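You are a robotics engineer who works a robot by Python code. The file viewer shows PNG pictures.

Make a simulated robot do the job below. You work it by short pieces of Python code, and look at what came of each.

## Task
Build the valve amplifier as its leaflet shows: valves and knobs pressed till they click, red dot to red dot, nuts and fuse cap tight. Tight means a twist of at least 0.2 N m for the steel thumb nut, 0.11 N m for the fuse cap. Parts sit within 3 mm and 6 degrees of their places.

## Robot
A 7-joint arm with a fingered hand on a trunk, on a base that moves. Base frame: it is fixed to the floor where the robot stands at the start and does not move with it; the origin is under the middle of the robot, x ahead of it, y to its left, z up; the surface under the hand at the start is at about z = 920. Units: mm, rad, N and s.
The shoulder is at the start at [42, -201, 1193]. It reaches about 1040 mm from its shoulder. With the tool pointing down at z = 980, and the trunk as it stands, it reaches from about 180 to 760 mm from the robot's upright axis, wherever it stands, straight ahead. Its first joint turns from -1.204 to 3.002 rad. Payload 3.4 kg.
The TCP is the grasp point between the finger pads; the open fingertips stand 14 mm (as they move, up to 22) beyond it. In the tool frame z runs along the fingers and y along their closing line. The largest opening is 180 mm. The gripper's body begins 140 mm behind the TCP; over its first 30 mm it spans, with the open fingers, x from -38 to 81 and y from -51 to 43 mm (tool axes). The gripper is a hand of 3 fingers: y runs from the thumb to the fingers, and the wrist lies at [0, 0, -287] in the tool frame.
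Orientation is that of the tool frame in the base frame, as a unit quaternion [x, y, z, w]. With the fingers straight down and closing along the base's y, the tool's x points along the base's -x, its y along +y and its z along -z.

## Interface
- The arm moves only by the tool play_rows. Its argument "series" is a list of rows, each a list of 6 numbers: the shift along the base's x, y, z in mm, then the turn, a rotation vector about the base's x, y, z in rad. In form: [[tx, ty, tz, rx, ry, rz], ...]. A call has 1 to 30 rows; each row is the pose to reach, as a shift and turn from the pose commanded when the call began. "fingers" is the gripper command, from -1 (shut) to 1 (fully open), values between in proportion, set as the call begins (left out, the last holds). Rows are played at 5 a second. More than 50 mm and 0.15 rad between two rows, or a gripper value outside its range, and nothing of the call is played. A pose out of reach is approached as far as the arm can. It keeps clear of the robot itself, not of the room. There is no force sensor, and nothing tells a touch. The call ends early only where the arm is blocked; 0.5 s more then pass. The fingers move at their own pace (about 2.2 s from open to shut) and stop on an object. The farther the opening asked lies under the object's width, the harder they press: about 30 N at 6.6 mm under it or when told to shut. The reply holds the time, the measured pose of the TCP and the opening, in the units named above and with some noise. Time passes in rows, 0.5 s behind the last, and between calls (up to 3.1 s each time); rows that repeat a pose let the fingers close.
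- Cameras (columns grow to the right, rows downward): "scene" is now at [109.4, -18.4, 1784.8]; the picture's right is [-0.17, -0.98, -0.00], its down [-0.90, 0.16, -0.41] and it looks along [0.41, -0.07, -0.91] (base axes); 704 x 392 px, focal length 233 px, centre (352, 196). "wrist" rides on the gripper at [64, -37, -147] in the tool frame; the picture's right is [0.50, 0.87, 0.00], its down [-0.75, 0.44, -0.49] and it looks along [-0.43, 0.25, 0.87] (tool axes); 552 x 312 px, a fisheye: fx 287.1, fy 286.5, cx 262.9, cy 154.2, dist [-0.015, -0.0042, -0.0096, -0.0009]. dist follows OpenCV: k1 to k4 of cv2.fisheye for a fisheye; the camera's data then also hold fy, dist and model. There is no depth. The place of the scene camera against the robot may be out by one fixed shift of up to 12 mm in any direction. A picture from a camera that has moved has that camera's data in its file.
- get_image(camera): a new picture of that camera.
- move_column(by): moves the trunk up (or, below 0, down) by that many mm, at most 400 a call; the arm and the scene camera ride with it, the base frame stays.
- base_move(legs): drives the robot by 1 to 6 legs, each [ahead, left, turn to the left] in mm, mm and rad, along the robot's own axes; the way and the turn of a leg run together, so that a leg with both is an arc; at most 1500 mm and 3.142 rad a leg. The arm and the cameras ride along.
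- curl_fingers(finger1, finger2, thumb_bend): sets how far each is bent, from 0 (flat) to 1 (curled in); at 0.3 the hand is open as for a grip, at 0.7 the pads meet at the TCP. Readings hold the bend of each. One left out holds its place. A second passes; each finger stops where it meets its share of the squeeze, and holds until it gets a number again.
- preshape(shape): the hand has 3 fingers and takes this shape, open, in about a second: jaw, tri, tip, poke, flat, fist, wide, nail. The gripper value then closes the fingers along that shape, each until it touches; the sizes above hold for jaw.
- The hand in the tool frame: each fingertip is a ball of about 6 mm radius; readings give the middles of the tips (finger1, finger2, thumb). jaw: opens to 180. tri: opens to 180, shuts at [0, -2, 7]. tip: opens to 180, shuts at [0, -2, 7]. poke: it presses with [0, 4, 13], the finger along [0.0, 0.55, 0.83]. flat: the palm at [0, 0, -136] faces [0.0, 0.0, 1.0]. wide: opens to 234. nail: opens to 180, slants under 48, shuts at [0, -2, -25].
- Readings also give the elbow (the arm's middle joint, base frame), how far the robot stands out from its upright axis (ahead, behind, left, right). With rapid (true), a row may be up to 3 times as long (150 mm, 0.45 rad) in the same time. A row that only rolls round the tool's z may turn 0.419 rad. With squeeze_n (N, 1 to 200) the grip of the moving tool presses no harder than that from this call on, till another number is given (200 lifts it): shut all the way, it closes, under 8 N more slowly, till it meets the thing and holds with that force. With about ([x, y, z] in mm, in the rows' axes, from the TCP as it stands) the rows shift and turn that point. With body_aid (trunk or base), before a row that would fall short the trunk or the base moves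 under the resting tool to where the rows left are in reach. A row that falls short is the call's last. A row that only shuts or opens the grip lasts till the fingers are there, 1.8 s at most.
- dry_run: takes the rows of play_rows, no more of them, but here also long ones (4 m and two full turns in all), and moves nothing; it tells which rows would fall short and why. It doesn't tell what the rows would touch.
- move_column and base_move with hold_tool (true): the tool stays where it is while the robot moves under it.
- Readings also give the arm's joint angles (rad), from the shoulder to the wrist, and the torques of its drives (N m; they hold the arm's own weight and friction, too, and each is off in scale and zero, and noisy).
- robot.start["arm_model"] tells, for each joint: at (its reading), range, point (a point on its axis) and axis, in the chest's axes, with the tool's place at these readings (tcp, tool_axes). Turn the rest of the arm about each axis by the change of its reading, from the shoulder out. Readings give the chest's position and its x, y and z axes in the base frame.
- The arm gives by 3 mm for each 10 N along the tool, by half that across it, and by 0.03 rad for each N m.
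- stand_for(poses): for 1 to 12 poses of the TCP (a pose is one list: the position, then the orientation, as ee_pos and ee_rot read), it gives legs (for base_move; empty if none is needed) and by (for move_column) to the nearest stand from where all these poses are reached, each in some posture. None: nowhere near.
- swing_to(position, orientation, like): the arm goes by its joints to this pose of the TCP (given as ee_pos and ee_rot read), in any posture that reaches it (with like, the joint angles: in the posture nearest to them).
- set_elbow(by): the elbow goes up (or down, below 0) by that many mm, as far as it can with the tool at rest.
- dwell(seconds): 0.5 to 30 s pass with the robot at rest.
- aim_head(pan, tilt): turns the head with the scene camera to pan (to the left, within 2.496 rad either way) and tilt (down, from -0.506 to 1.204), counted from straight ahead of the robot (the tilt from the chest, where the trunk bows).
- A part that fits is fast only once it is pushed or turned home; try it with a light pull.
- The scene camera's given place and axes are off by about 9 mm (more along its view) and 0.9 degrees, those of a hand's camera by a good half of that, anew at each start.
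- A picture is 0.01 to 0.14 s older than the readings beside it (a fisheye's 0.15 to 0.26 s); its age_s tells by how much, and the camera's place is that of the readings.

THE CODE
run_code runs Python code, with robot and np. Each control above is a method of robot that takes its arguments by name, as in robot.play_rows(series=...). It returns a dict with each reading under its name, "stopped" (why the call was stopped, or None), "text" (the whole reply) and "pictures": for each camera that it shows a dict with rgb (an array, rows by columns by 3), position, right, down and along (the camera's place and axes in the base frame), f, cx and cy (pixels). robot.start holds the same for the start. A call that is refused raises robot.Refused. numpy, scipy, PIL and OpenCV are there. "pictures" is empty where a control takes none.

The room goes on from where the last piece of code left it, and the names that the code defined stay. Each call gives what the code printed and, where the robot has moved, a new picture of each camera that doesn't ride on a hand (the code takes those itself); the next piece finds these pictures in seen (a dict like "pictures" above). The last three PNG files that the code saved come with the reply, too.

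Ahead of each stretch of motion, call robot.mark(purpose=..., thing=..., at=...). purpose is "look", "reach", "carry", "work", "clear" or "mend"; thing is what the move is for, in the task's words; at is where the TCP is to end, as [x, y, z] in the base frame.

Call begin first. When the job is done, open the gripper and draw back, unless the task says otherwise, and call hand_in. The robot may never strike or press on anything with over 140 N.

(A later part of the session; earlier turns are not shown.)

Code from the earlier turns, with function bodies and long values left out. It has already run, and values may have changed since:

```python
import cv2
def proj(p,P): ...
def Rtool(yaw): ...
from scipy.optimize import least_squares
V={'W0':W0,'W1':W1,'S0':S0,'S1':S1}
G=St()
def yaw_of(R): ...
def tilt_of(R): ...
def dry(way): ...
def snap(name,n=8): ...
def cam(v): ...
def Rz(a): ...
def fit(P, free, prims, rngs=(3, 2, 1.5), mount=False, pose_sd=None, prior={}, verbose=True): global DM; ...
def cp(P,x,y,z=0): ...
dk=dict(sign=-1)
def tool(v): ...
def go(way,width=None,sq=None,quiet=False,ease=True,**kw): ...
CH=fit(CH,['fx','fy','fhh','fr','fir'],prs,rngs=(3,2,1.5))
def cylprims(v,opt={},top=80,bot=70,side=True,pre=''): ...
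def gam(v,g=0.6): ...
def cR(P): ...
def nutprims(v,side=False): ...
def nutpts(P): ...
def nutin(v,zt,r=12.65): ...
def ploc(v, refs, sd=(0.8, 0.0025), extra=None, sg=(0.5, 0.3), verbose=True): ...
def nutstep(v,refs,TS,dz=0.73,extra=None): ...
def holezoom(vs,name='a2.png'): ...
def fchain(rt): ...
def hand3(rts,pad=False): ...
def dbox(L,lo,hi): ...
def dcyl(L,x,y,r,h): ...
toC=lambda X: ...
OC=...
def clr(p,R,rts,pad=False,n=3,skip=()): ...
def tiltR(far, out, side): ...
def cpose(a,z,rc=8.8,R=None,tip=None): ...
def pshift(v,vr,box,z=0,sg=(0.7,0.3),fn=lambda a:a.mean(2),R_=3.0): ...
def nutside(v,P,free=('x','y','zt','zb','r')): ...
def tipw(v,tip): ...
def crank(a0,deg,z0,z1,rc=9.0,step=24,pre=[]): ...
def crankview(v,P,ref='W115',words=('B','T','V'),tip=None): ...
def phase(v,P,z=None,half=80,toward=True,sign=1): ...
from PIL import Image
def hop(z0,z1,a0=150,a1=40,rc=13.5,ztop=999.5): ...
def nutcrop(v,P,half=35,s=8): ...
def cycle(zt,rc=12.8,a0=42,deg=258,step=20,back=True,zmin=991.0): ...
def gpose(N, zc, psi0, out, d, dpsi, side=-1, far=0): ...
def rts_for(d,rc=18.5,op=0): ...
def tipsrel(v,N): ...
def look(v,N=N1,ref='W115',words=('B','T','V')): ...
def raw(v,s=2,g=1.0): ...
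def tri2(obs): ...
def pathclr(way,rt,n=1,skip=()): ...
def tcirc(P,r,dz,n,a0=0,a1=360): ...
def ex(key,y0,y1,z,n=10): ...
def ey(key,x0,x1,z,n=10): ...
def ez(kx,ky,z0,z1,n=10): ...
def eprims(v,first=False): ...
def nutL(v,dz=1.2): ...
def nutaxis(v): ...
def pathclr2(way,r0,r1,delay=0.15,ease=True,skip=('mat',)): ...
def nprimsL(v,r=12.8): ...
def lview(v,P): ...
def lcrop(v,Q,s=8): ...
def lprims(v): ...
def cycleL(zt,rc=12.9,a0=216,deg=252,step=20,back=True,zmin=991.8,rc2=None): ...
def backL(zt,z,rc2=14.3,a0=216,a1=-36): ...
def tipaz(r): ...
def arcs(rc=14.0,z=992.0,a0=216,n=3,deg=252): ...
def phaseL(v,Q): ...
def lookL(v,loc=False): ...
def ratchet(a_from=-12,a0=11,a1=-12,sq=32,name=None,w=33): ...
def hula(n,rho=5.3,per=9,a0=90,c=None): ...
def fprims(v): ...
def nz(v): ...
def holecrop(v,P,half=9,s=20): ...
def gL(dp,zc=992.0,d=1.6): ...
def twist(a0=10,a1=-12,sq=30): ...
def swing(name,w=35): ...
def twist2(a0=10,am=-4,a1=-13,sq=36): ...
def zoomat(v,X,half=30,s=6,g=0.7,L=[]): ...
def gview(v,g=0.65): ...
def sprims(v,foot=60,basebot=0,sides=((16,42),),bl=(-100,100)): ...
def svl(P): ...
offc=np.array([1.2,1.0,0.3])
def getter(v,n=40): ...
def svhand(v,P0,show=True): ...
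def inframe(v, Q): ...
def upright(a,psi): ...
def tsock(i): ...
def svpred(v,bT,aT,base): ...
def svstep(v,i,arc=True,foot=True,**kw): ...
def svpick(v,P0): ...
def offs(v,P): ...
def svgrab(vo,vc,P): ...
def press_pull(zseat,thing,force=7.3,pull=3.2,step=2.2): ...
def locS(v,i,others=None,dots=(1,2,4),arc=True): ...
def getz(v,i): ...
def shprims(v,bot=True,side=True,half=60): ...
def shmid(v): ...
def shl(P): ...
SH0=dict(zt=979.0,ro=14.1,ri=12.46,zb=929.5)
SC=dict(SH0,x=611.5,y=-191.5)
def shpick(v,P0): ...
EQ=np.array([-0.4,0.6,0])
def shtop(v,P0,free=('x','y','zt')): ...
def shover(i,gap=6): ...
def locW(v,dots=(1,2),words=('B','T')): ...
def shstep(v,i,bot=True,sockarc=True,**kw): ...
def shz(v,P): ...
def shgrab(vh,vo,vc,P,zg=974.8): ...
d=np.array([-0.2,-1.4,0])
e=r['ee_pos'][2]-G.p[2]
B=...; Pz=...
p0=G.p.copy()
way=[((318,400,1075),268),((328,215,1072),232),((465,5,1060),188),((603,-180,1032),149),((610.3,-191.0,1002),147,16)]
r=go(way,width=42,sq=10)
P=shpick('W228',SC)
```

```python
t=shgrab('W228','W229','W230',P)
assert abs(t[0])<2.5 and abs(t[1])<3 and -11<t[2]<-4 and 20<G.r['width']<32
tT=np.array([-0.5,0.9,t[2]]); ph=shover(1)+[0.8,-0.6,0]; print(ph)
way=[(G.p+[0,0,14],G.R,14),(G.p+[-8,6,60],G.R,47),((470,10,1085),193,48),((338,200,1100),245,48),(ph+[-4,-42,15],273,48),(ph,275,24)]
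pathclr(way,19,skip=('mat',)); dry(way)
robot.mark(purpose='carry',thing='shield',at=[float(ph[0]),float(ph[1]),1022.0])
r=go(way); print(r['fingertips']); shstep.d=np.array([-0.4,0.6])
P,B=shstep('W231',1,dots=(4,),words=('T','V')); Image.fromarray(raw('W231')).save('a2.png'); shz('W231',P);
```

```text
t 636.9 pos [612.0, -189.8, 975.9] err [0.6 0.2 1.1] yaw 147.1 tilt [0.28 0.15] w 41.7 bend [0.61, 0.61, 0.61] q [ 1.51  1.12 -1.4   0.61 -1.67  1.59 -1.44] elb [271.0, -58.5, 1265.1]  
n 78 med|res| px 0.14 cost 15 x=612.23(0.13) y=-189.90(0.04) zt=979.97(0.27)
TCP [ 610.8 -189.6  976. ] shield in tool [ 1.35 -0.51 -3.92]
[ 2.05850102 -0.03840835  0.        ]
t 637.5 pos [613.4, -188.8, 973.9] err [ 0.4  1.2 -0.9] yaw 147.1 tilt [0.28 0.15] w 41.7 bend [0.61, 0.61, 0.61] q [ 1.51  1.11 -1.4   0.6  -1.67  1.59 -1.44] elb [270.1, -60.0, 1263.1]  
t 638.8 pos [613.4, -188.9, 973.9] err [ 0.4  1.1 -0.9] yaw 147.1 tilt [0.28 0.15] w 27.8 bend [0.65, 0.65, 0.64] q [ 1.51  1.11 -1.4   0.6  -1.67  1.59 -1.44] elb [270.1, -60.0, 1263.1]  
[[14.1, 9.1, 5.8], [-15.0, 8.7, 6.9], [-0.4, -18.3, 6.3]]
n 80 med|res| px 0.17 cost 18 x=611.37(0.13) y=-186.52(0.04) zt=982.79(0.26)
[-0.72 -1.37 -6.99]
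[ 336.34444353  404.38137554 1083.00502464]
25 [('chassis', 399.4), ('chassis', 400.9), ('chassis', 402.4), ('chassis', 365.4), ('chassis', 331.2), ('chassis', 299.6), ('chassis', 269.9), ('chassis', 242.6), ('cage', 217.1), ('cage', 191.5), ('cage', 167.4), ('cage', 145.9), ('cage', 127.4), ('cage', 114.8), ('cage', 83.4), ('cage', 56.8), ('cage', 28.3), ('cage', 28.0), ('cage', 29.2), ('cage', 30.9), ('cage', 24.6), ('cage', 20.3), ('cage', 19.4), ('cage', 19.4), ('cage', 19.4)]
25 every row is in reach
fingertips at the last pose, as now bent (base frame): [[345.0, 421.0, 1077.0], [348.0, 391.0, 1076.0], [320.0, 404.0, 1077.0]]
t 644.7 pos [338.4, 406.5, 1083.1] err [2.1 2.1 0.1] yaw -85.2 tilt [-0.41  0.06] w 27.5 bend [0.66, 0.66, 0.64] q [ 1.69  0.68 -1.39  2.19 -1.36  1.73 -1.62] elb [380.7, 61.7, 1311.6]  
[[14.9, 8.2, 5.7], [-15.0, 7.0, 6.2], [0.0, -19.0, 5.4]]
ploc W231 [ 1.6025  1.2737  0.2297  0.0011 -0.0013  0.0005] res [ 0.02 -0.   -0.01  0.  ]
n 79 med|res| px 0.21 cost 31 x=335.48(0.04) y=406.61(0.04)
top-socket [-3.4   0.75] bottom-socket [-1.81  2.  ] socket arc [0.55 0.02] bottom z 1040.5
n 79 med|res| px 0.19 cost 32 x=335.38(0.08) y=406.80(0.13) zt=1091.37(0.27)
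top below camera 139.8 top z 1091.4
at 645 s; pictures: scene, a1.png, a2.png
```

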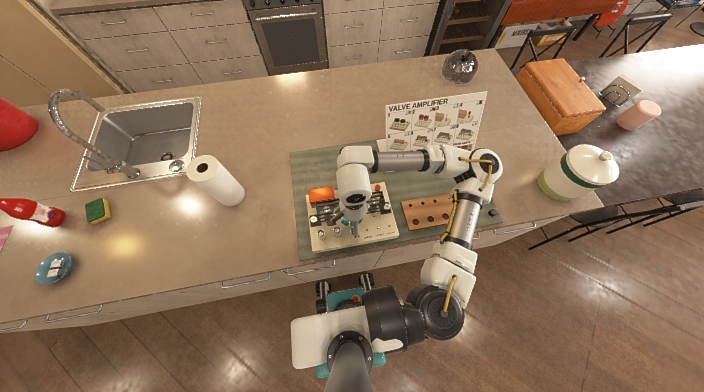

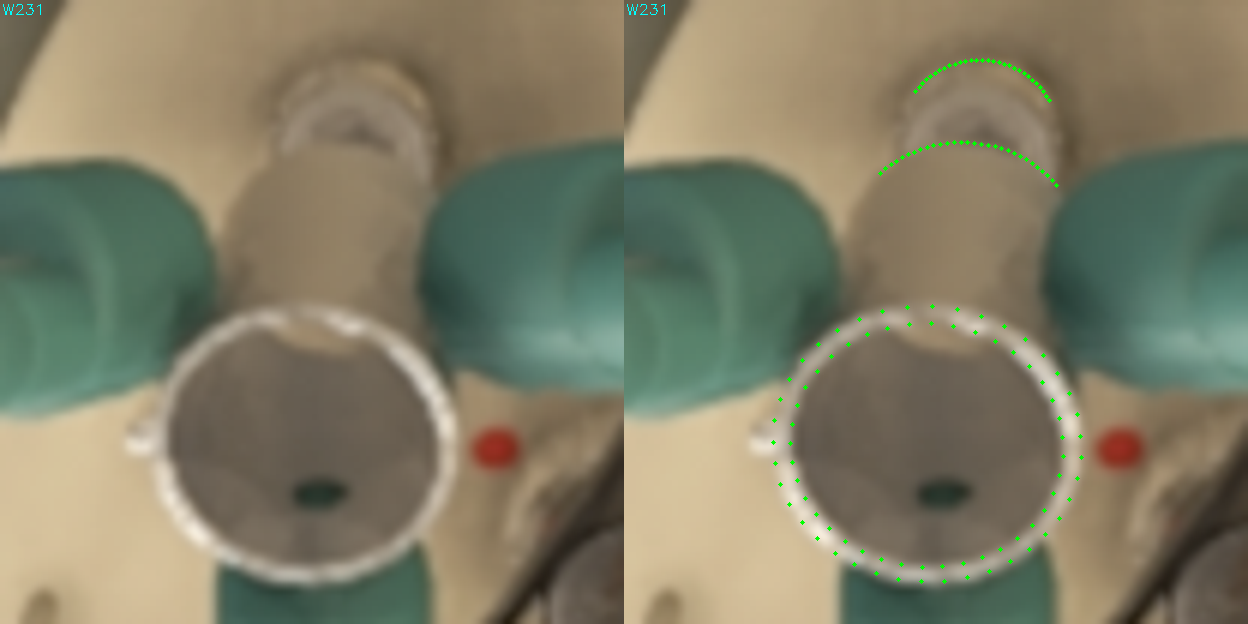

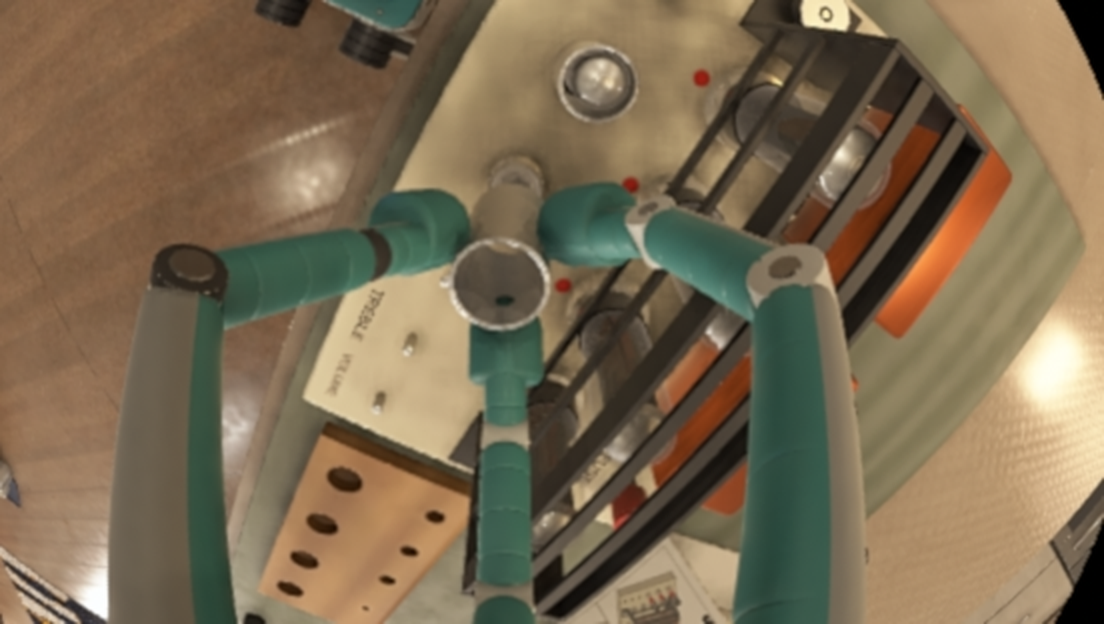

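```python
print(G.p,yaw_of(G.R),tilt_of(G.R))
```

```text
[ 336.34444353  404.38137554 1083.00502464] -85.0 [0. 0.]
at 645 s; pictures: none, as the robot has not moved
```

```python
print(shstep.d,SH0,tT,offc,EQ)
P,B=shstep('W231',1,dots=(2,4),words=('T','V'))
print(tsock(1),G.r['ee_pos'])
```

```text
[-0.4  0.6] {'zt': 979.0, 'ro': 14.1, 'ri': 12.46, 'zb': 929.5} [-0.5         0.9        -6.99497536] [1.2 1.  0.3] [-0.4  0.6  0. ]
ploc W231 [ 1.6253  1.3083  0.2184  0.001  -0.0013  0.0005] res [ 0.01 -0.   -0.01  0.01]
n 79 med|res| px 0.21 cost 31 x=335.50(0.04) y=406.63(0.04)
top-socket [-3.39  0.77] bottom-socket [-1.8   2.02] socket arc [0.56 0.03] bottom z 1040.4
[338.88459663 405.86171835 990.56165392] [338.4, 406.5, 1083.1]
at 645 s; pictures: a1.png
```

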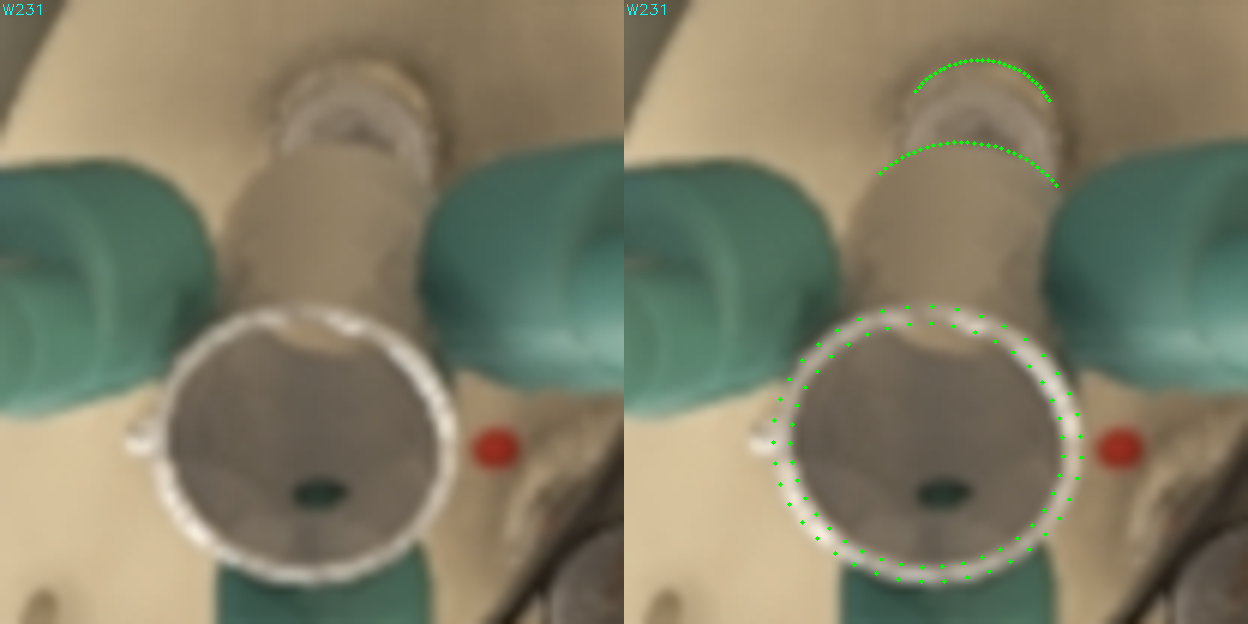

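```python
aw=np.array([-1.6,-1.1,50.5]); aw/=np.linalg.norm(aw); at_=G.R.inv().apply(aw)
R=upright(at_,275); print(tilt_of(R))
p=G.p+np.array([3.35,-0.95,0])
robot.mark(purpose='carry',thing='shield',at=[float(p[0]),float(p[1]),1021.5])
r=go([(p+[0,0,-3],R,4),(p+[0,0,-15],R,5),(p+[0,0,-47],R,8)])
P,B=shstep('W232',1,dots=(2,4),words=('T','V'),sockarc=False,bot=True)
```

```text
[-1.81 -1.25]
t 647.1 pos [341.3, 405.2, 1036.5] err [1.6 1.8 0.5] yaw -84.8 tilt [-2.31 -1.  ] w 27.5 bend [0.66, 0.66, 0.63] q [ 1.61  0.68 -1.44  2.18 -1.44  1.7  -1.65] elb [384.5, 64.2, 1281.6]  
ploc W232 [ 1.7648  1.1068 -0.1178  0.0003 -0.0007  0.0005] res [ 0.   -0.04 -0.    0.05]
n 78 med|res| px 0.16 cost 23 x=339.48(0.03) y=405.49(0.04)
top-socket [ 0.59 -0.37] bottom-socket [-0.38  1.63] bottom z 993.5
at 647 s; pictures: scene, a1.png
```

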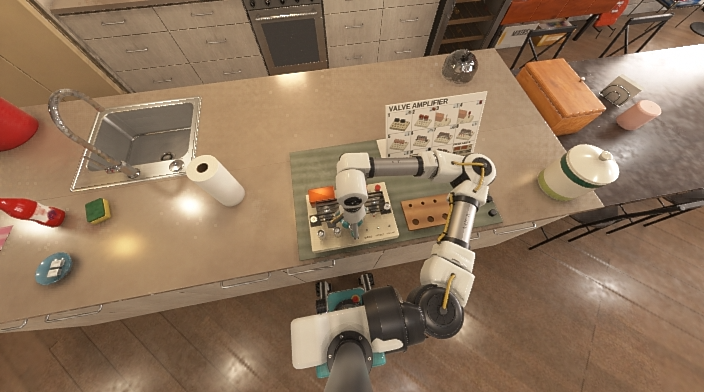

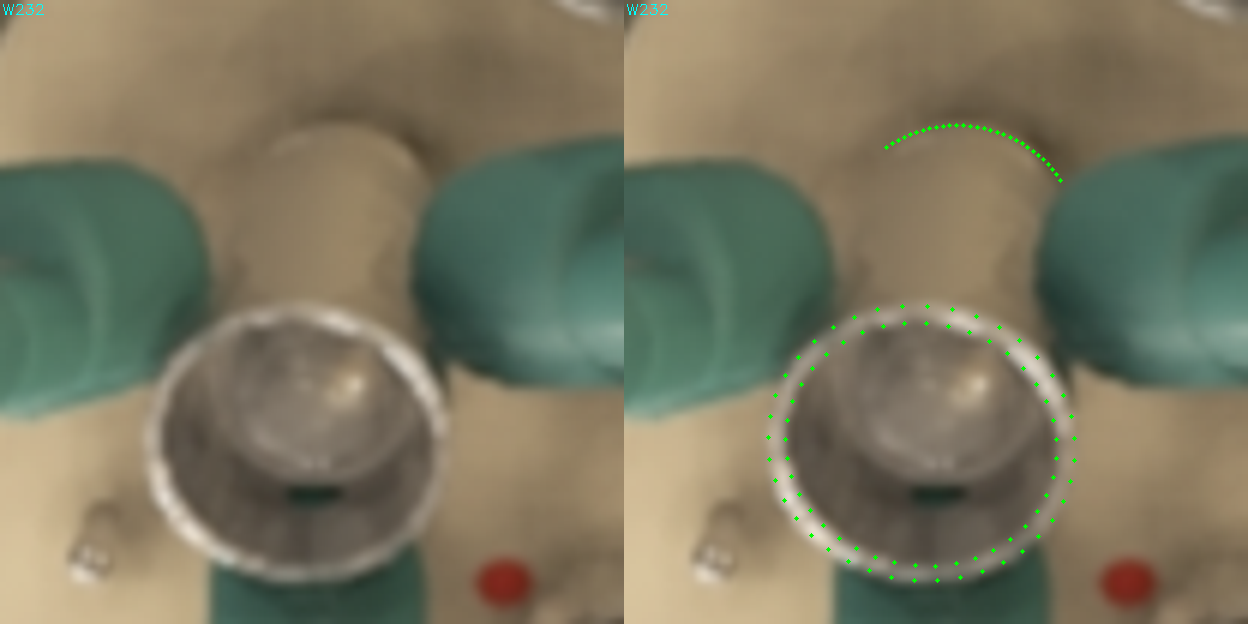

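```python
r=go([(G.p+[-0.2,0,-10],G.R,2)])
if r['ee_pos'][2]-G.p[2]<1.8:
    p=G.p.copy(); p[2]=1019.5; r=go([(p,G.R,2.5)])
P,B=shstep('W233',1,dots=(2,4),words=('T','V'),sockarc=False,bot=False); shz('W233',P)
```

```text
t 648.8 pos [341.4, 405.9, 1025.2] err [ 1.9  2.5 -0.8] yaw -84.8 tilt [-2.31 -1.  ] w 27.0 bend [0.66, 0.66, 0.63] q [ 1.59  0.69 -1.45  2.18 -1.47  1.69 -1.66] elb [384.6, 60.8, 1278.8]  
t 649.9 pos [341.0, 404.6, 1021.9] err [1.5 1.2 2.4] yaw -84.8 tilt [-2.23 -0.91] w 27.3 bend [0.66, 0.66, 0.63] q [ 1.58  0.69 -1.46  2.19 -1.48  1.68 -1.66] elb [381.7, 61.2, 1271.9]  
ploc W233 [ 2.2395  2.1956  0.6159  0.0001 -0.0002  0.0022] res [-0.03  0.02  0.03  0.02]
n 79 med|res| px 0.25 cost 39 x=339.47(0.04) y=404.90(0.04)
top-socket [ 0.59 -0.96] bottom z 979.7
n 79 med|res| px 0.23 cost 33 x=339.28(0.07) y=405.36(0.14) zt=1031.16(0.28)
top below camera 139.2 top z 1031.2
at 650 s; pictures: scene, a1.png
```

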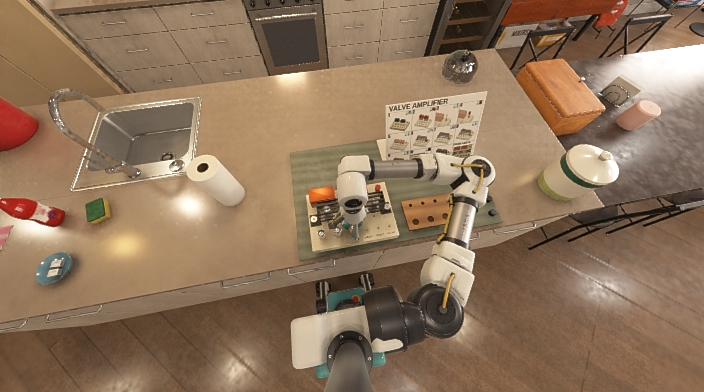

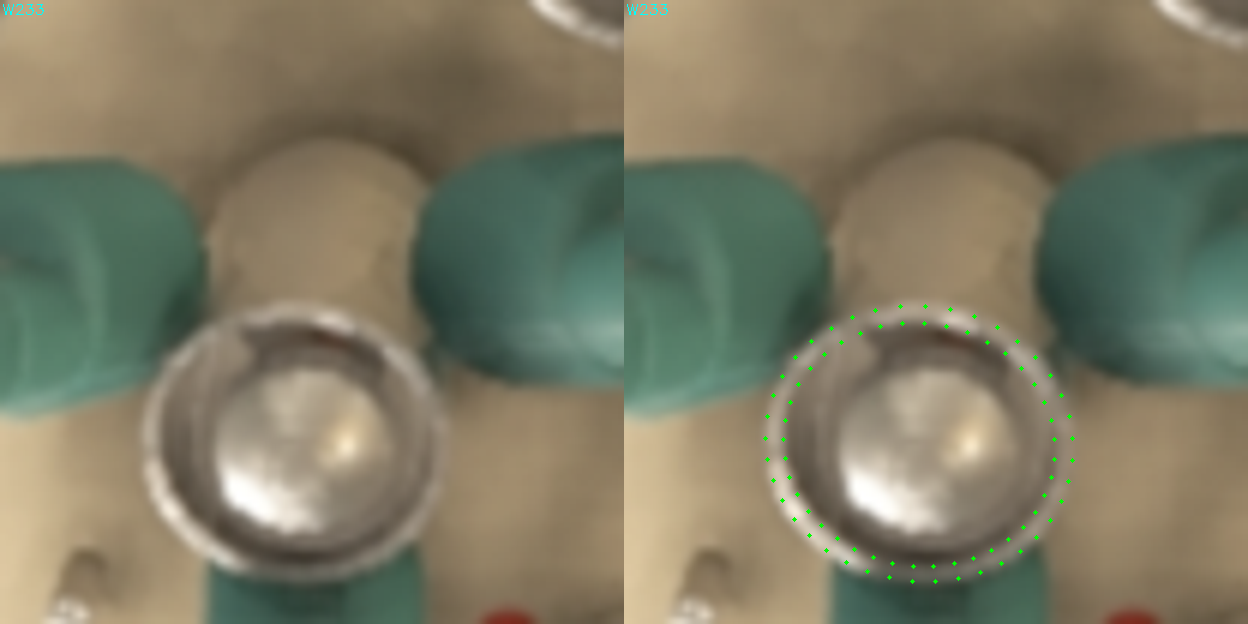

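```python
p0=G.p.copy(); R=G.R
robot.mark(purpose='clear',thing='shield',at=[float(p0[0]-1),float(p0[1]-1),float(p0[2]+46)])
r=go([(p0+[0,0,3],R),(p0+[0,0,3.5],R),(p0+[0,0,13],R),(p0+[-1,-1,46],R,14)],width=42,ease=False)
snap('W234'); locW('W234',dots=(2,4),words=('T','V'))
Image.fromarray(cv2.resize(gam('W234',0.8),None,fx=2.5,fy=2.5,interpolation=cv2.INTER_CUBIC)).save('a1.png')
Ks=[(373.5,-192.4),(436.6,-199.7),(598,-119)]
ims=[]
for k in Ks:
    row=[]
    for v in ['W145','W146','W205','W206','W214','W221','W228']:
        m=proj(cam(v),np.array([[k[0],k[1],940.]]))[0]
        if 32<m[0]<520 and 32<m[1]<280: row.append(zoomat(v,(k[0],k[1],940),30,4,g=0.6))
        else: row.append(np.zeros((240,240,3),np.uint8))
    ims.append(np.hstack(row))
Image.fromarray(np.vstack(ims)).save('a2.png')
```

```text
t 651.6 pos [339.5, 402.9, 1064.7] err [ 1.   0.5 -0.8] yaw -84.8 tilt [-2.22 -1.07] w 41.8 bend [0.61, 0.61, 0.61] q [ 1.68  0.68 -1.42  2.17 -1.37  1.72 -1.65] elb [384.4, 59.6, 1296.9]  
ploc W234 [ 2.0485  1.094  -3.5349  0.0018 -0.0012  0.0007] res [ 0.02 -0.09  0.02  0.07]
at 652 s; pictures: scene, a1.png, a2.png
```

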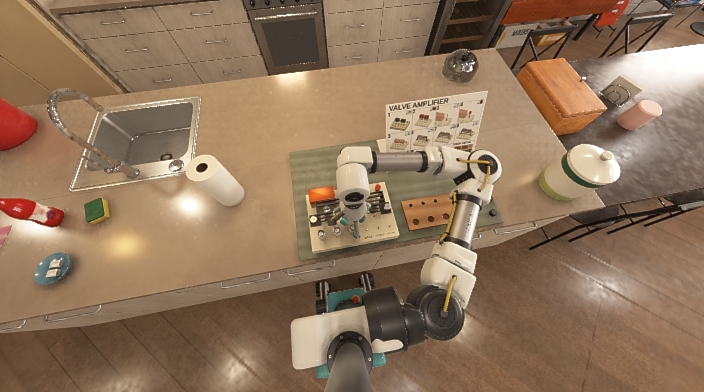

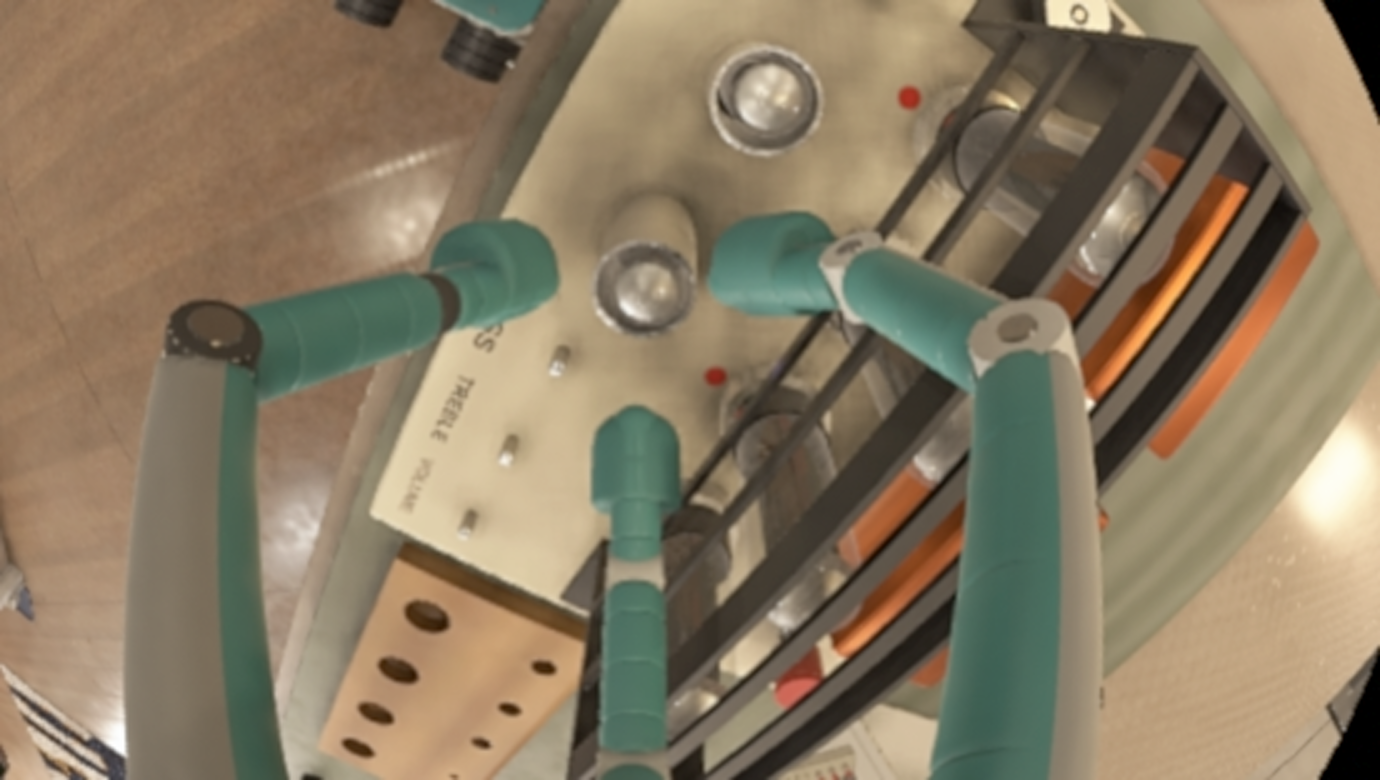

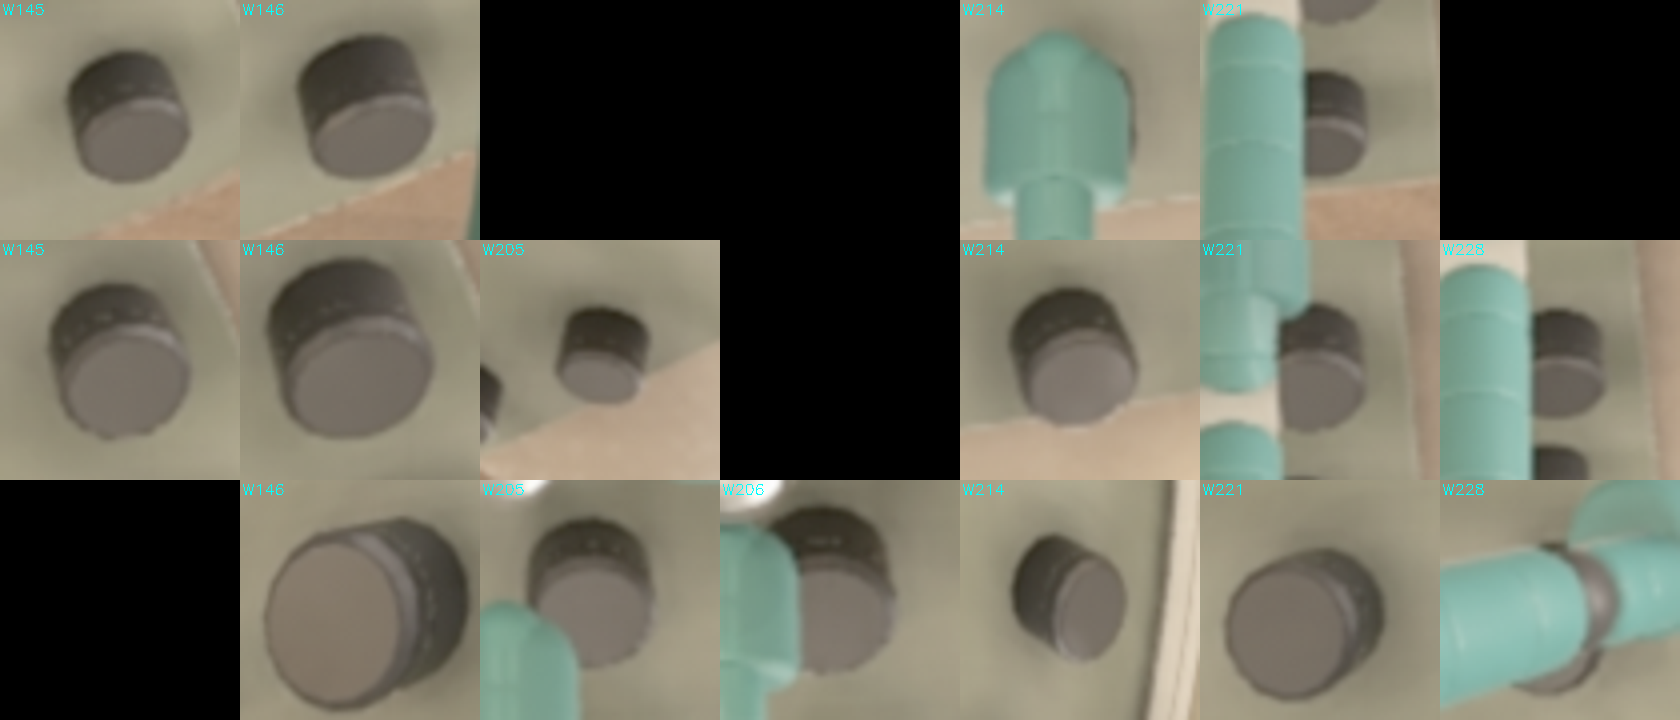

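```python
KV=[['W145','W146','W221'],['W145','W146','W205','W214','W221','W228'],['W146','W205','W206','W214','W221']]
KN=[];ims=[]
for k,vs in zip(Ks,KV):
    P=dict(x=k[0],y=k[1],zb=929.5,zt=947,r=13.5)
    pr=[q for v in vs for q in cylprims(v,opt=dict(dk,thr=3),top=75,bot=70)]
    P=fit(P,['x','y','zt','r'],pr,rngs=(5,3,2,1.5)); 
    P=fit(P,['x','y','zt','r'],pr,rngs=(2,1.5),pose_sd=(0.7,0.002),verbose=True); KN.append(P)
    row=[zoomat(v,(P['x'],P['y'],940),30,4,g=0.6,L=[q[1](P) for q in pr if q[0]==v]) for v in vs]; row+= [np.zeros((240,240,3),np.uint8)]*(6-len(row)); ims.append(np.hstack(row))
Image.fromarray(np.vstack(ims)).save('a1.png')
ims=[]
vs=['W110','W115','W131','W132','W144','W209','W212','W224','W231','W198','W232','W233','W234']
for y in (-50,-95,-140):
    row=[]
    for v in vs:
        X=cp(CH,-77,y,7); m=proj(cam(v),np.array([X]))[0]
        row.append(zoomat(v,X,18,4,g=0.9) if 20<m[0]<530 and 20<m[1]<290 else np.zeros((144,144,3),np.uint8))
    ims.append(np.hstack(row))
Image.fromarray(np.vstack(ims)).save('a2.png')
```

```text
n 93 med|res| px 0.40 cost 128 x=373.82(0.19) y=-193.82(0.07) zt=945.64(0.23) r=13.57(0.08)
n 112 med|res| px 0.10 cost 28 x=374.11(1.10) y=-193.38(0.67) zt=947.30(0.17) r=13.36(0.07)
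W145 [ 0.2344  0.4727  0.1807  0.0007 -0.0001 -0.0007]
W146 [-1.862   0.2282  0.3322  0.0002  0.0009 -0.0003]
W221 [ 0.5504 -1.1669 -0.6534 -0.0014 -0.0041  0.0015]
n 201 med|res| px 0.74 cost 397 x=435.17(0.11) y=-198.28(0.06) zt=945.48(0.16) r=13.59(0.06)
n 228 med|res| px 0.16 cost 84 x=436.15(0.67) y=-197.82(0.46) zt=947.25(0.15) r=13.42(0.05)
W145 [-0.3081  0.4295  0.1819  0.0004  0.0005 -0.0003]
W146 [-2.1101  0.2353  0.7542  0.0001  0.0015 -0.0002]
W205 [-0.1153  0.0947  0.4398 -0.0001  0.0008 -0.0004]
W214 [ 1.2926  0.3805  0.1176  0.0005 -0.002   0.001 ]
W221 [ 0.6947 -1.1097 -0.2912 -0.0016 -0.0019  0.001 ]
W228 [-0.0675 -0.5014 -1.2508 -0.0009 -0.002   0.0009]
n 162 med|res| px 0.73 cost 357 x=596.72(0.07) y=-116.86(0.07) zt=945.75(0.14) r=13.61(0.06)
n 178 med|res| px 0.11 cost 42 x=595.61(0.55) y=-116.11(0.58) zt=947.07(0.17) r=13.53(0.05)
W146 [-1.5059  0.6951  0.7353  0.0012  0.0009  0.0005]
W205 [-0.6697 -0.1294 -0.0137 -0.0002  0.0009 -0.0003]
W206 [ 0.4188 -0.402   0.4892 -0.001  -0.0006  0.0005]
W214 [ 0.6153  1.7276  0.167   0.001  -0.0009  0.0019]
W221 [ 0.3288 -1.3195 -0.8479 -0.0025 -0.0009  0.    ]
at 652 s; pictures: a1.png, a2.png
```

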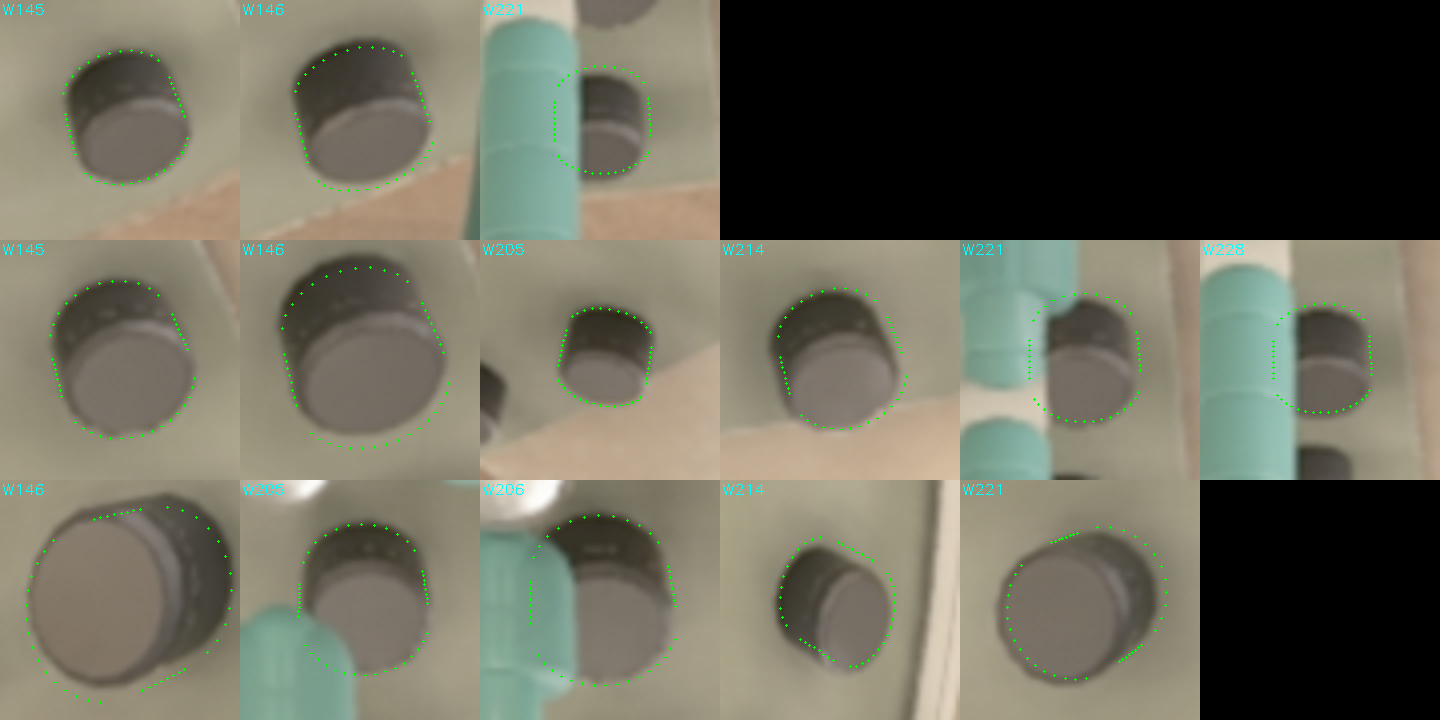

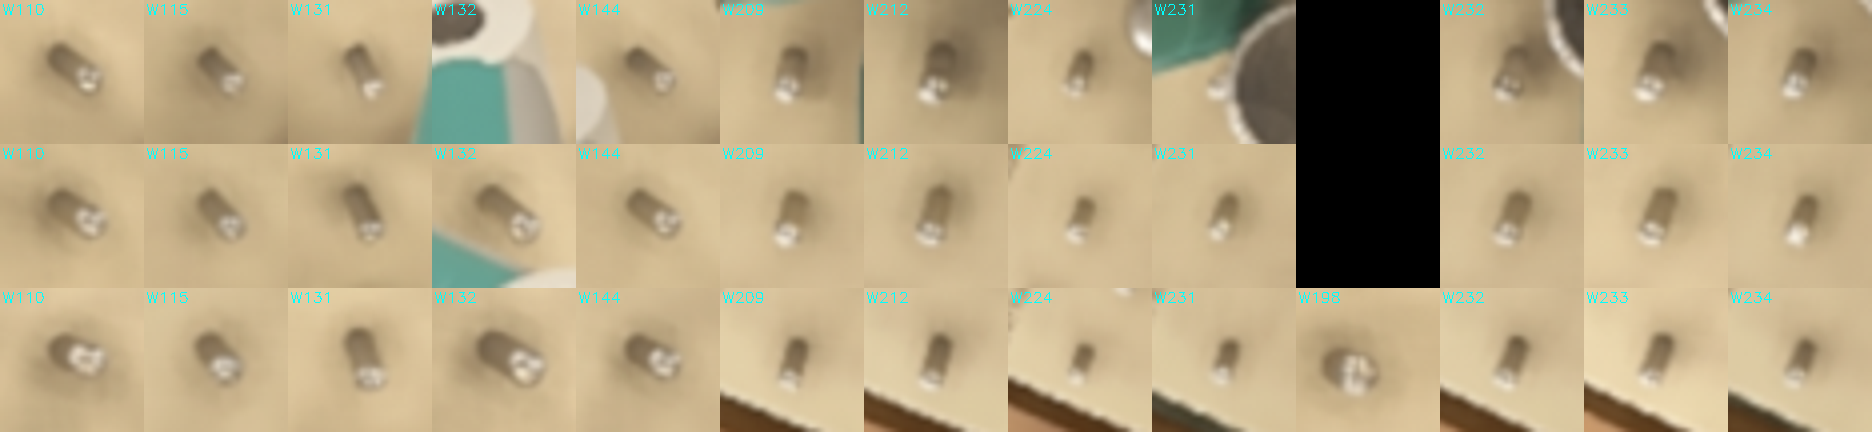

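```python
SV=[['W110','W115','W131','W144','W209','W212','W224','W232','W233','W234'],['W110','W115','W131','W132','W144','W209','W212','W224','W231','W232','W233','W234'],['W110','W115','W131','W132','W144','W209','W212','W224','W231','W198','W232','W233','W234']]
SF=[];ims=[]
for y,vs in zip((-50,-95,-140),SV):
    w=cp(CH,-77,y,0); P=dict(x=w[0],y=w[1],zb=CH['z'],zt=CH['z']+9,r=3.1)
    pr=[q for v in vs for q in cylprims(v,opt=dict(dk,thr=2),top=0,bot=70)]
    P=fit(P,['x','y','r'],pr,rngs=(3,2,1.5)); l=Rz(-CH['yaw'])@np.array([P['x']-CH['x'],P['y']-CH['y'],0]); print('chassis',l[:2].round(2))
    # bright tips
    U=[]
    for v in vs:
        m=proj(cam(v),np.array([[P['x'],P['y'],CH['z']+14]]))[0]; im=V[v]['rgb'].astype(float); b=im[...,2]/im[...,0].clip(1)
        yy,xx=np.mgrid[:im.shape[0],:im.shape[1]]; M=np.hypot(xx-m[0],yy-m[1])<6; ring=(np.hypot(xx-m[0],yy-m[1])<8)&~M
        w_=(b-np.median(b[ring])-0.03).clip(0)*M; U.append(((w_*xx).sum()/w_.sum(),(w_*yy).sum()/w_.sum()))
    s=least_squares(lambda X:np.concatenate([proj(cam(v),X[None])[0]-u for v,u in zip(vs,U)])/0.3,[P['x'],P['y'],993],loss='soft_l1'); l2=Rz(-CH['yaw'])@(s.x-[CH['x'],CH['y'],CH['z']]); print('tip',l2.round(2),np.abs(s.fun*0.3).mean().round(2))
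    P['zt']=s.x[2]; SF.append(P)
    row=[zoomat(v,(P['x'],P['y'],986),12,6,g=0.9,L=[q[1](P) for q in cylprims(v,top=180,bot=70)]) for v in vs]; row+=[np.zeros((144,144,3),np.uint8)]*(13-len(row)); ims.append(np.hstack(row))
Image.fromarray(np.vstack(ims)).save('a1.png')
```

```text
n 271 med|res| px 0.09 cost 34 x=337.89(0.02) y=350.37(0.04) r=2.96(0.02)
chassis [-77.81 -50.14]
tip [-78.04 -51.03  12.26] 0.16
n 336 med|res| px 0.09 cost 62 x=341.80(0.02) y=305.38(0.03) r=2.92(0.02)
chassis [-77.85 -95.29]
tip [-78.1  -96.09  12.34] 0.17
n 357 med|res| px 0.11 cost 91 x=345.75(0.02) y=260.38(0.03) r=2.85(0.02)
chassis [ -77.84 -140.46]
tip [ -78.15 -141.2    12.79] 0.33
at 652 s; pictures: a1.png
```

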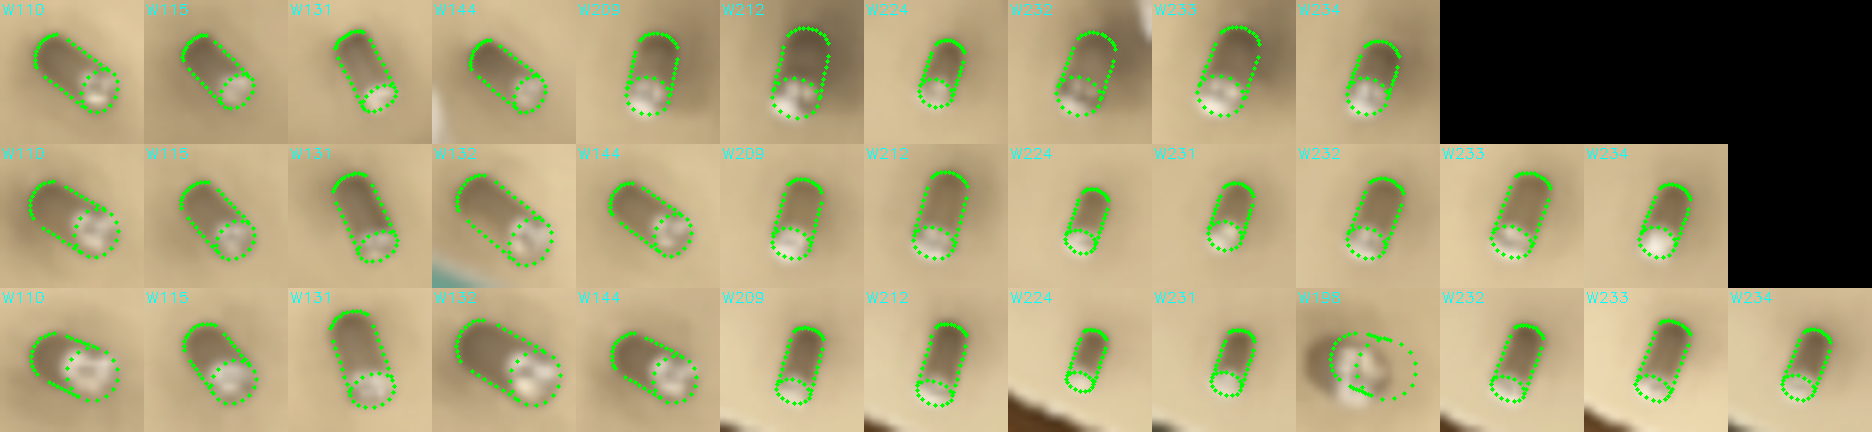

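```python
def cylO(x,y,r,zt):
    def f(L):
        dr=np.hypot(L[:,0]-x,L[:,1]-y)-r; dz=L[:,2]-zt
        return np.hypot(dr.clip(0),dz.clip(0))+np.minimum(np.maximum(dr,dz),0)
    return f
print(toC(np.array([[SF[0]['x'],SF[0]['y'],978.8]])))
for j,y in enumerate((5,65,125)): OC['sh%d'%j]=cylO(-72,y,14.1,52.5)
for j in range(3):
    print('shaft',j)
    for psi in (245,260,275,290,305,320):
        print(psi,[clr(np.array([SF[j]['x'],SF[j]['y'],997.]),Rtool(psi),(rt,)*3,n=3,skip=('mat','chassis')) for rt in (19.5,24.5)])
def drq(p,psi):
    t=robot.dry_run(series=[[float(x) for x in np.r_[np.array(p)-G.p,(Rtool(psi)*G.R.inv()).as_rotvec()]]])['text']; return t
for P in KN:
    for psi in (200,230,260): print(round(P['x']),psi,drq((P['x'],P['y'],947.5),psi)[:200])
```

```text
[[-77.8090027  -50.13786805   0.03231144]]
shaft 0
245 [[('cage', -7.5), ('shaft1', 7.4), ('shaft0', 9.4)], [('cage', -9.4), ('shaft1', 4.2), ('shaft0', 14.4)]]
260 [[('cage', 1.8), ('shaft0', 9.5), ('shaft1', 9.6)], [('cage', 0.2), ('shaft1', 7.1), ('sh0', 13.6)]]
275 [[('sh0', 0.7), ('shaft0', 9.7), ('cage', 13.9)], [('sh0', 0.4), ('ts0', 12.3), ('cage', 12.8)]]
290 [[('sh0', -10.6), ('cage', 1.8), ('shaft0', 9.7)], [('sh0', -11.7), ('cage', 0.2), ('ts0', 8.1)]]
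305 [[('sh0', -12.3), ('cage', -7.5), ('shaft0', 9.6)], [('sh0', -13.3), ('cage', -9.4), ('ts0', 7.7)]]
320 [[('cage', -10.0), ('sh0', -1.7), ('shaft0', 9.5)], [('cage', -10.0), ('sh0', -2.2), ('ts0', 11.2)]]
shaft 1
245 [[('cage', -7.5), ('shaft2', 7.3), ('shaft1', 9.3)], [('cage', -9.4), ('shaft2', 4.1), ('shaft1', 14.3)]]
260 [[('cage', 1.8), ('shaft1', 9.4), ('shaft2', 9.4)], [('cage', 0.3), ('shaft2', 7.0), ('shaft1', 14.4)]]
275 [[('shaft1', 9.5), ('cage', 13.9), ('shaft2', 15.3)], [('cage', 12.8), ('shaft2', 13.8), ('shaft0', 14.2)]]
290 [[('cage', 8.7), ('shaft1', 9.7), ('shaft0', 9.9)], [('shaft0', 7.3), ('cage', 9.1), ('shaft1', 14.7)]]
305 [[('cage', -6.5), ('shaft0', 7.7), ('shaft1', 9.6)], [('cage', -6.4), ('shaft0', 4.5), ('shaft1', 14.6)]]
320 [[('cage', -10.0), ('shaft1', 9.5), ('shaft0', 10.5)], [('cage', -10.0), ('shaft0', 8.2), ('shaft1', 14.5)]]
shaft 2
245 [[('cage', -7.5), ('shaft2', 9.2), ('feet', 27.8)], [('cage', -9.4), ('shaft2', 14.2), ('feet', 24.6)]]
260 [[('cage', 1.8), ('shaft2', 9.3), ('shaft1', 22.8)], [('cage', 0.3), ('shaft2', 14.3), ('shaft1', 22.4)]]
275 [[('shaft2', 9.4), ('cage', 13.9), ('shaft1', 15.9)], [('cage', 12.8), ('shaft1', 14.4), ('shaft2', 14.4)]]
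290 [[('shaft2', 9.5), ('shaft1', 10.0), ('cage', 28.0)], [('shaft1', 7.5), ('shaft2', 14.5), ('cage', 27.4)]]
305 [[('shaft1', 7.9), ('shaft2', 9.7), ('feet', 27.8)], [('shaft1', 4.6), ('shaft2', 14.7), ('feet', 24.7)]]
320 [[('shaft2', 9.5), ('shaft1', 10.7), ('cage', 23.5)], [('shaft1', 8.3), ('shaft2', 14.5), ('feet', 22.1)]]
374 200 every row is in reach
fingertips at the last pose, as now bent (base frame): [[402.0, -197.0, 941.0], [357.0, -213.0, 941.0], [366.0, -167.0, 940.0]]
374 230 every row is in reach
fingertips at the last pose, as now bent (base frame): [[401.0, -183.0, 941.0], [370.0, -219.0, 941.0], [355.0, -175.0, 940.0]]
374 260 would fall short: row 1 (row 1: joint 7 at its end (1 is at the shoulder); short by 98.0 mm and 0.035 rad; another posture of the arm reaches the last pose; with body_aid the robot looks for a place f
436 200 every row is in reach
fingertips at the last pose, as now bent (base frame): [[464.0, -202.0, 941.0], [419.0, -217.0, 941.0], [428.0, -171.0, 940.0]]
436 230 every row is in reach
fingertips at the last pose, as now bent (base frame): [[463.0, -188.0, 941.0], [432.0, -223.0, 941.0], [417.0, -179.0, 940.0]]
436 260 would fall short: row 1 (row 1: joint 7 at its end (1 is at the shoulder); short by 97.0 mm and 0.035 rad; another posture of the arm reaches the last pose; with body_aid the robot looks for a place f
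596 200 every row is in reach
fingertips at the last pose, as now bent (base frame): [[623.0, -120.0, 941.0], [579.0, -135.0, 941.0], [588.0, -89.0, 940.0]]
596 230 every row is in reach
fingertips at the last pose, as now bent (base frame): [[622.0, -106.0, 941.0], [591.0, -142.0, 941.0], [576.0, -98.0, 940.0]]
596 260 would fall short: row 1 (row 1: joint 7 at its end (1 is at the shoulder); short by 55.0 mm and 0.017 rad; another posture of the arm reaches the last pose; with body_aid the robot looks for a place f
at 652 s; pictures: scene
```

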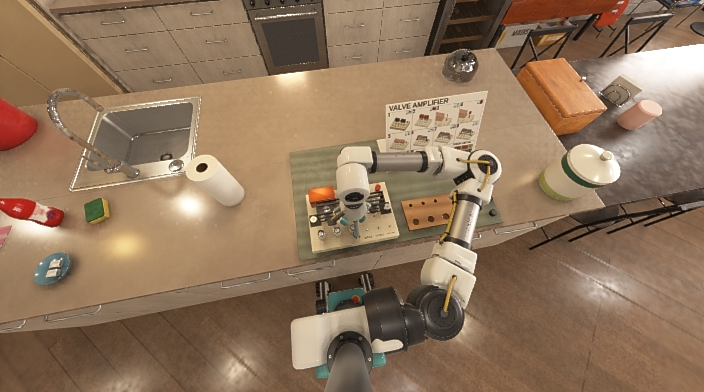

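```python
K=KN[1]; hp=np.array([K['x'],K['y'],972.])-offc
way=[((330,330,1070),275),((330,215,1066),275),((425,-150,1010),215),(hp+[0,3,14],210),(hp,210)]
pathclr(way,27,skip=('mat',)); dry(way)
robot.mark(purpose='reach',thing='knob',at=[K['x'],K['y'],947.5])
r=go(way,width=42)
def knobfit(v,P0,free=('x','y'),show=True):
    if v not in V: snap(v)
    pr=cylprims(v,opt=dict(dk,thr=3),top=75,bot=70)
    P=fit(P0,['x','y'],pr,rngs=(6,4,2),verbose=False); P=fit(P,list(free),pr,rngs=(2,1.5))
    X=(P['x'],P['y'],P['zb']+10); Image.fromarray(np.hstack([zoomat(v,X,52,6,g=0.6),zoomat(v,X,52,6,g=0.6,L=[q[1](P) for q in pr])])).save('a1.png'); return P
P=knobfit('W235',K); print(offs('W235',P),tool('W235')[0])
```

```text
20 [('cage', 18.9), ('cage', 27.3), ('cage', 30.4), ('cage', 33.5), ('cage', 38.9), ('cage', 57.4), ('cage', 93.6), ('chassis', 128.5), ('cage', 165.0), ('cage', 194.2), ('cage', 228.8), ('chassis', 266.4), ('chassis', 301.4), ('chassis', 337.3), ('chassis', 355.7), ('chassis', 374.4), ('chassis', 374.5), ('chassis', 374.6), ('chassis', 374.6), ('chassis', 374.6)]
20 every row is in reach
fingertips at the last pose, as now bent (base frame): [[463.0, -198.0, 965.0], [422.0, -221.0, 965.0], [423.0, -174.0, 964.0]]
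t 656.3 pos [436.4, -197.8, 972.6] err [1.4 1.  0.9] yaw -150.1 tilt [-0.06  0.22] w 41.8 bend [0.61, 0.61, 0.61] q [ 1.31  1.65 -1.31  1.3  -1.55  1.55 -2.37] elb [83.2, -130.8, 1272.7]  
n 44 med|res| px 0.24 cost 32 x=434.90(0.07) y=-197.36(0.07)
[-0.68167877  1.17352871  0.        ] [ 435.62288644 -197.80926578  972.67912927]
at 656 s; pictures: scene, a1.png
```

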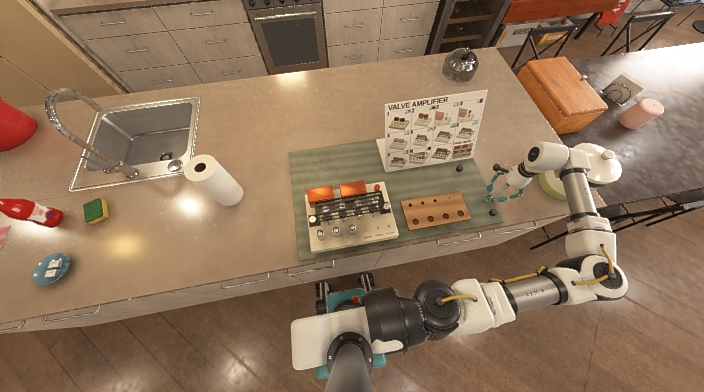

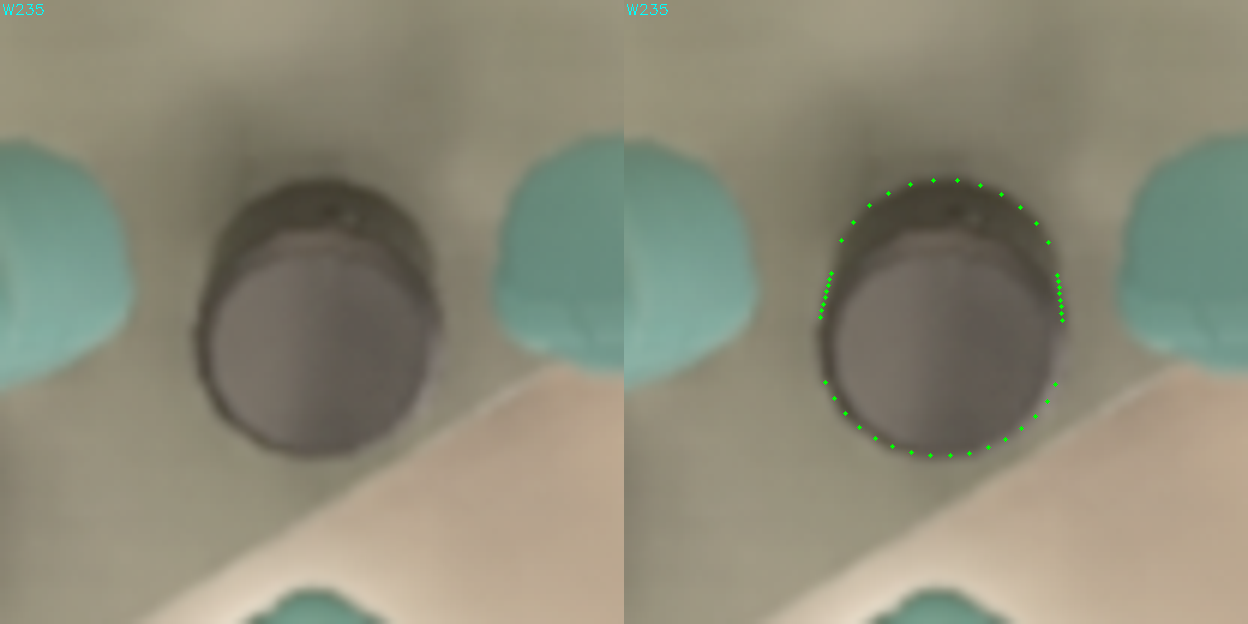

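```python
P=knobfit('W235',P,free=('x','y','zt','r'))
d=offs('W235',P); p=G.p+d; p[2]=947.5-0.6
r=go([(p+[0,0,8],G.R,10),(p,G.R,5)],width=35)
P2=knobfit('W236',P,free=('x','y','zt','r')); print(offs('W236',P2),tool('W236')[0])
```

```text
n 44 med|res| px 0.19 cost 27 x=434.98(0.09) y=-197.33(0.14) zt=947.89(0.53) r=13.48(0.09)
t 657.5 pos [436.7, -196.2, 947.6] err [2.3 1.4 0.7] yaw -150.1 tilt [-0.06  0.22] w 35.8 bend [0.62, 0.62, 0.62] q [ 1.27  1.65 -1.35  1.31 -1.52  1.48 -2.36] elb [83.8, -128.0, 1268.5]  
n 42 med|res| px 0.26 cost 35 x=434.69(0.09) y=-196.62(0.13) zt=946.68(0.45) r=13.35(0.09)
[-0.53346303  0.86673054  0.        ] [ 435.26436212 -196.76297175  947.63067862]
at 658 s; pictures: scene, a1.png
```

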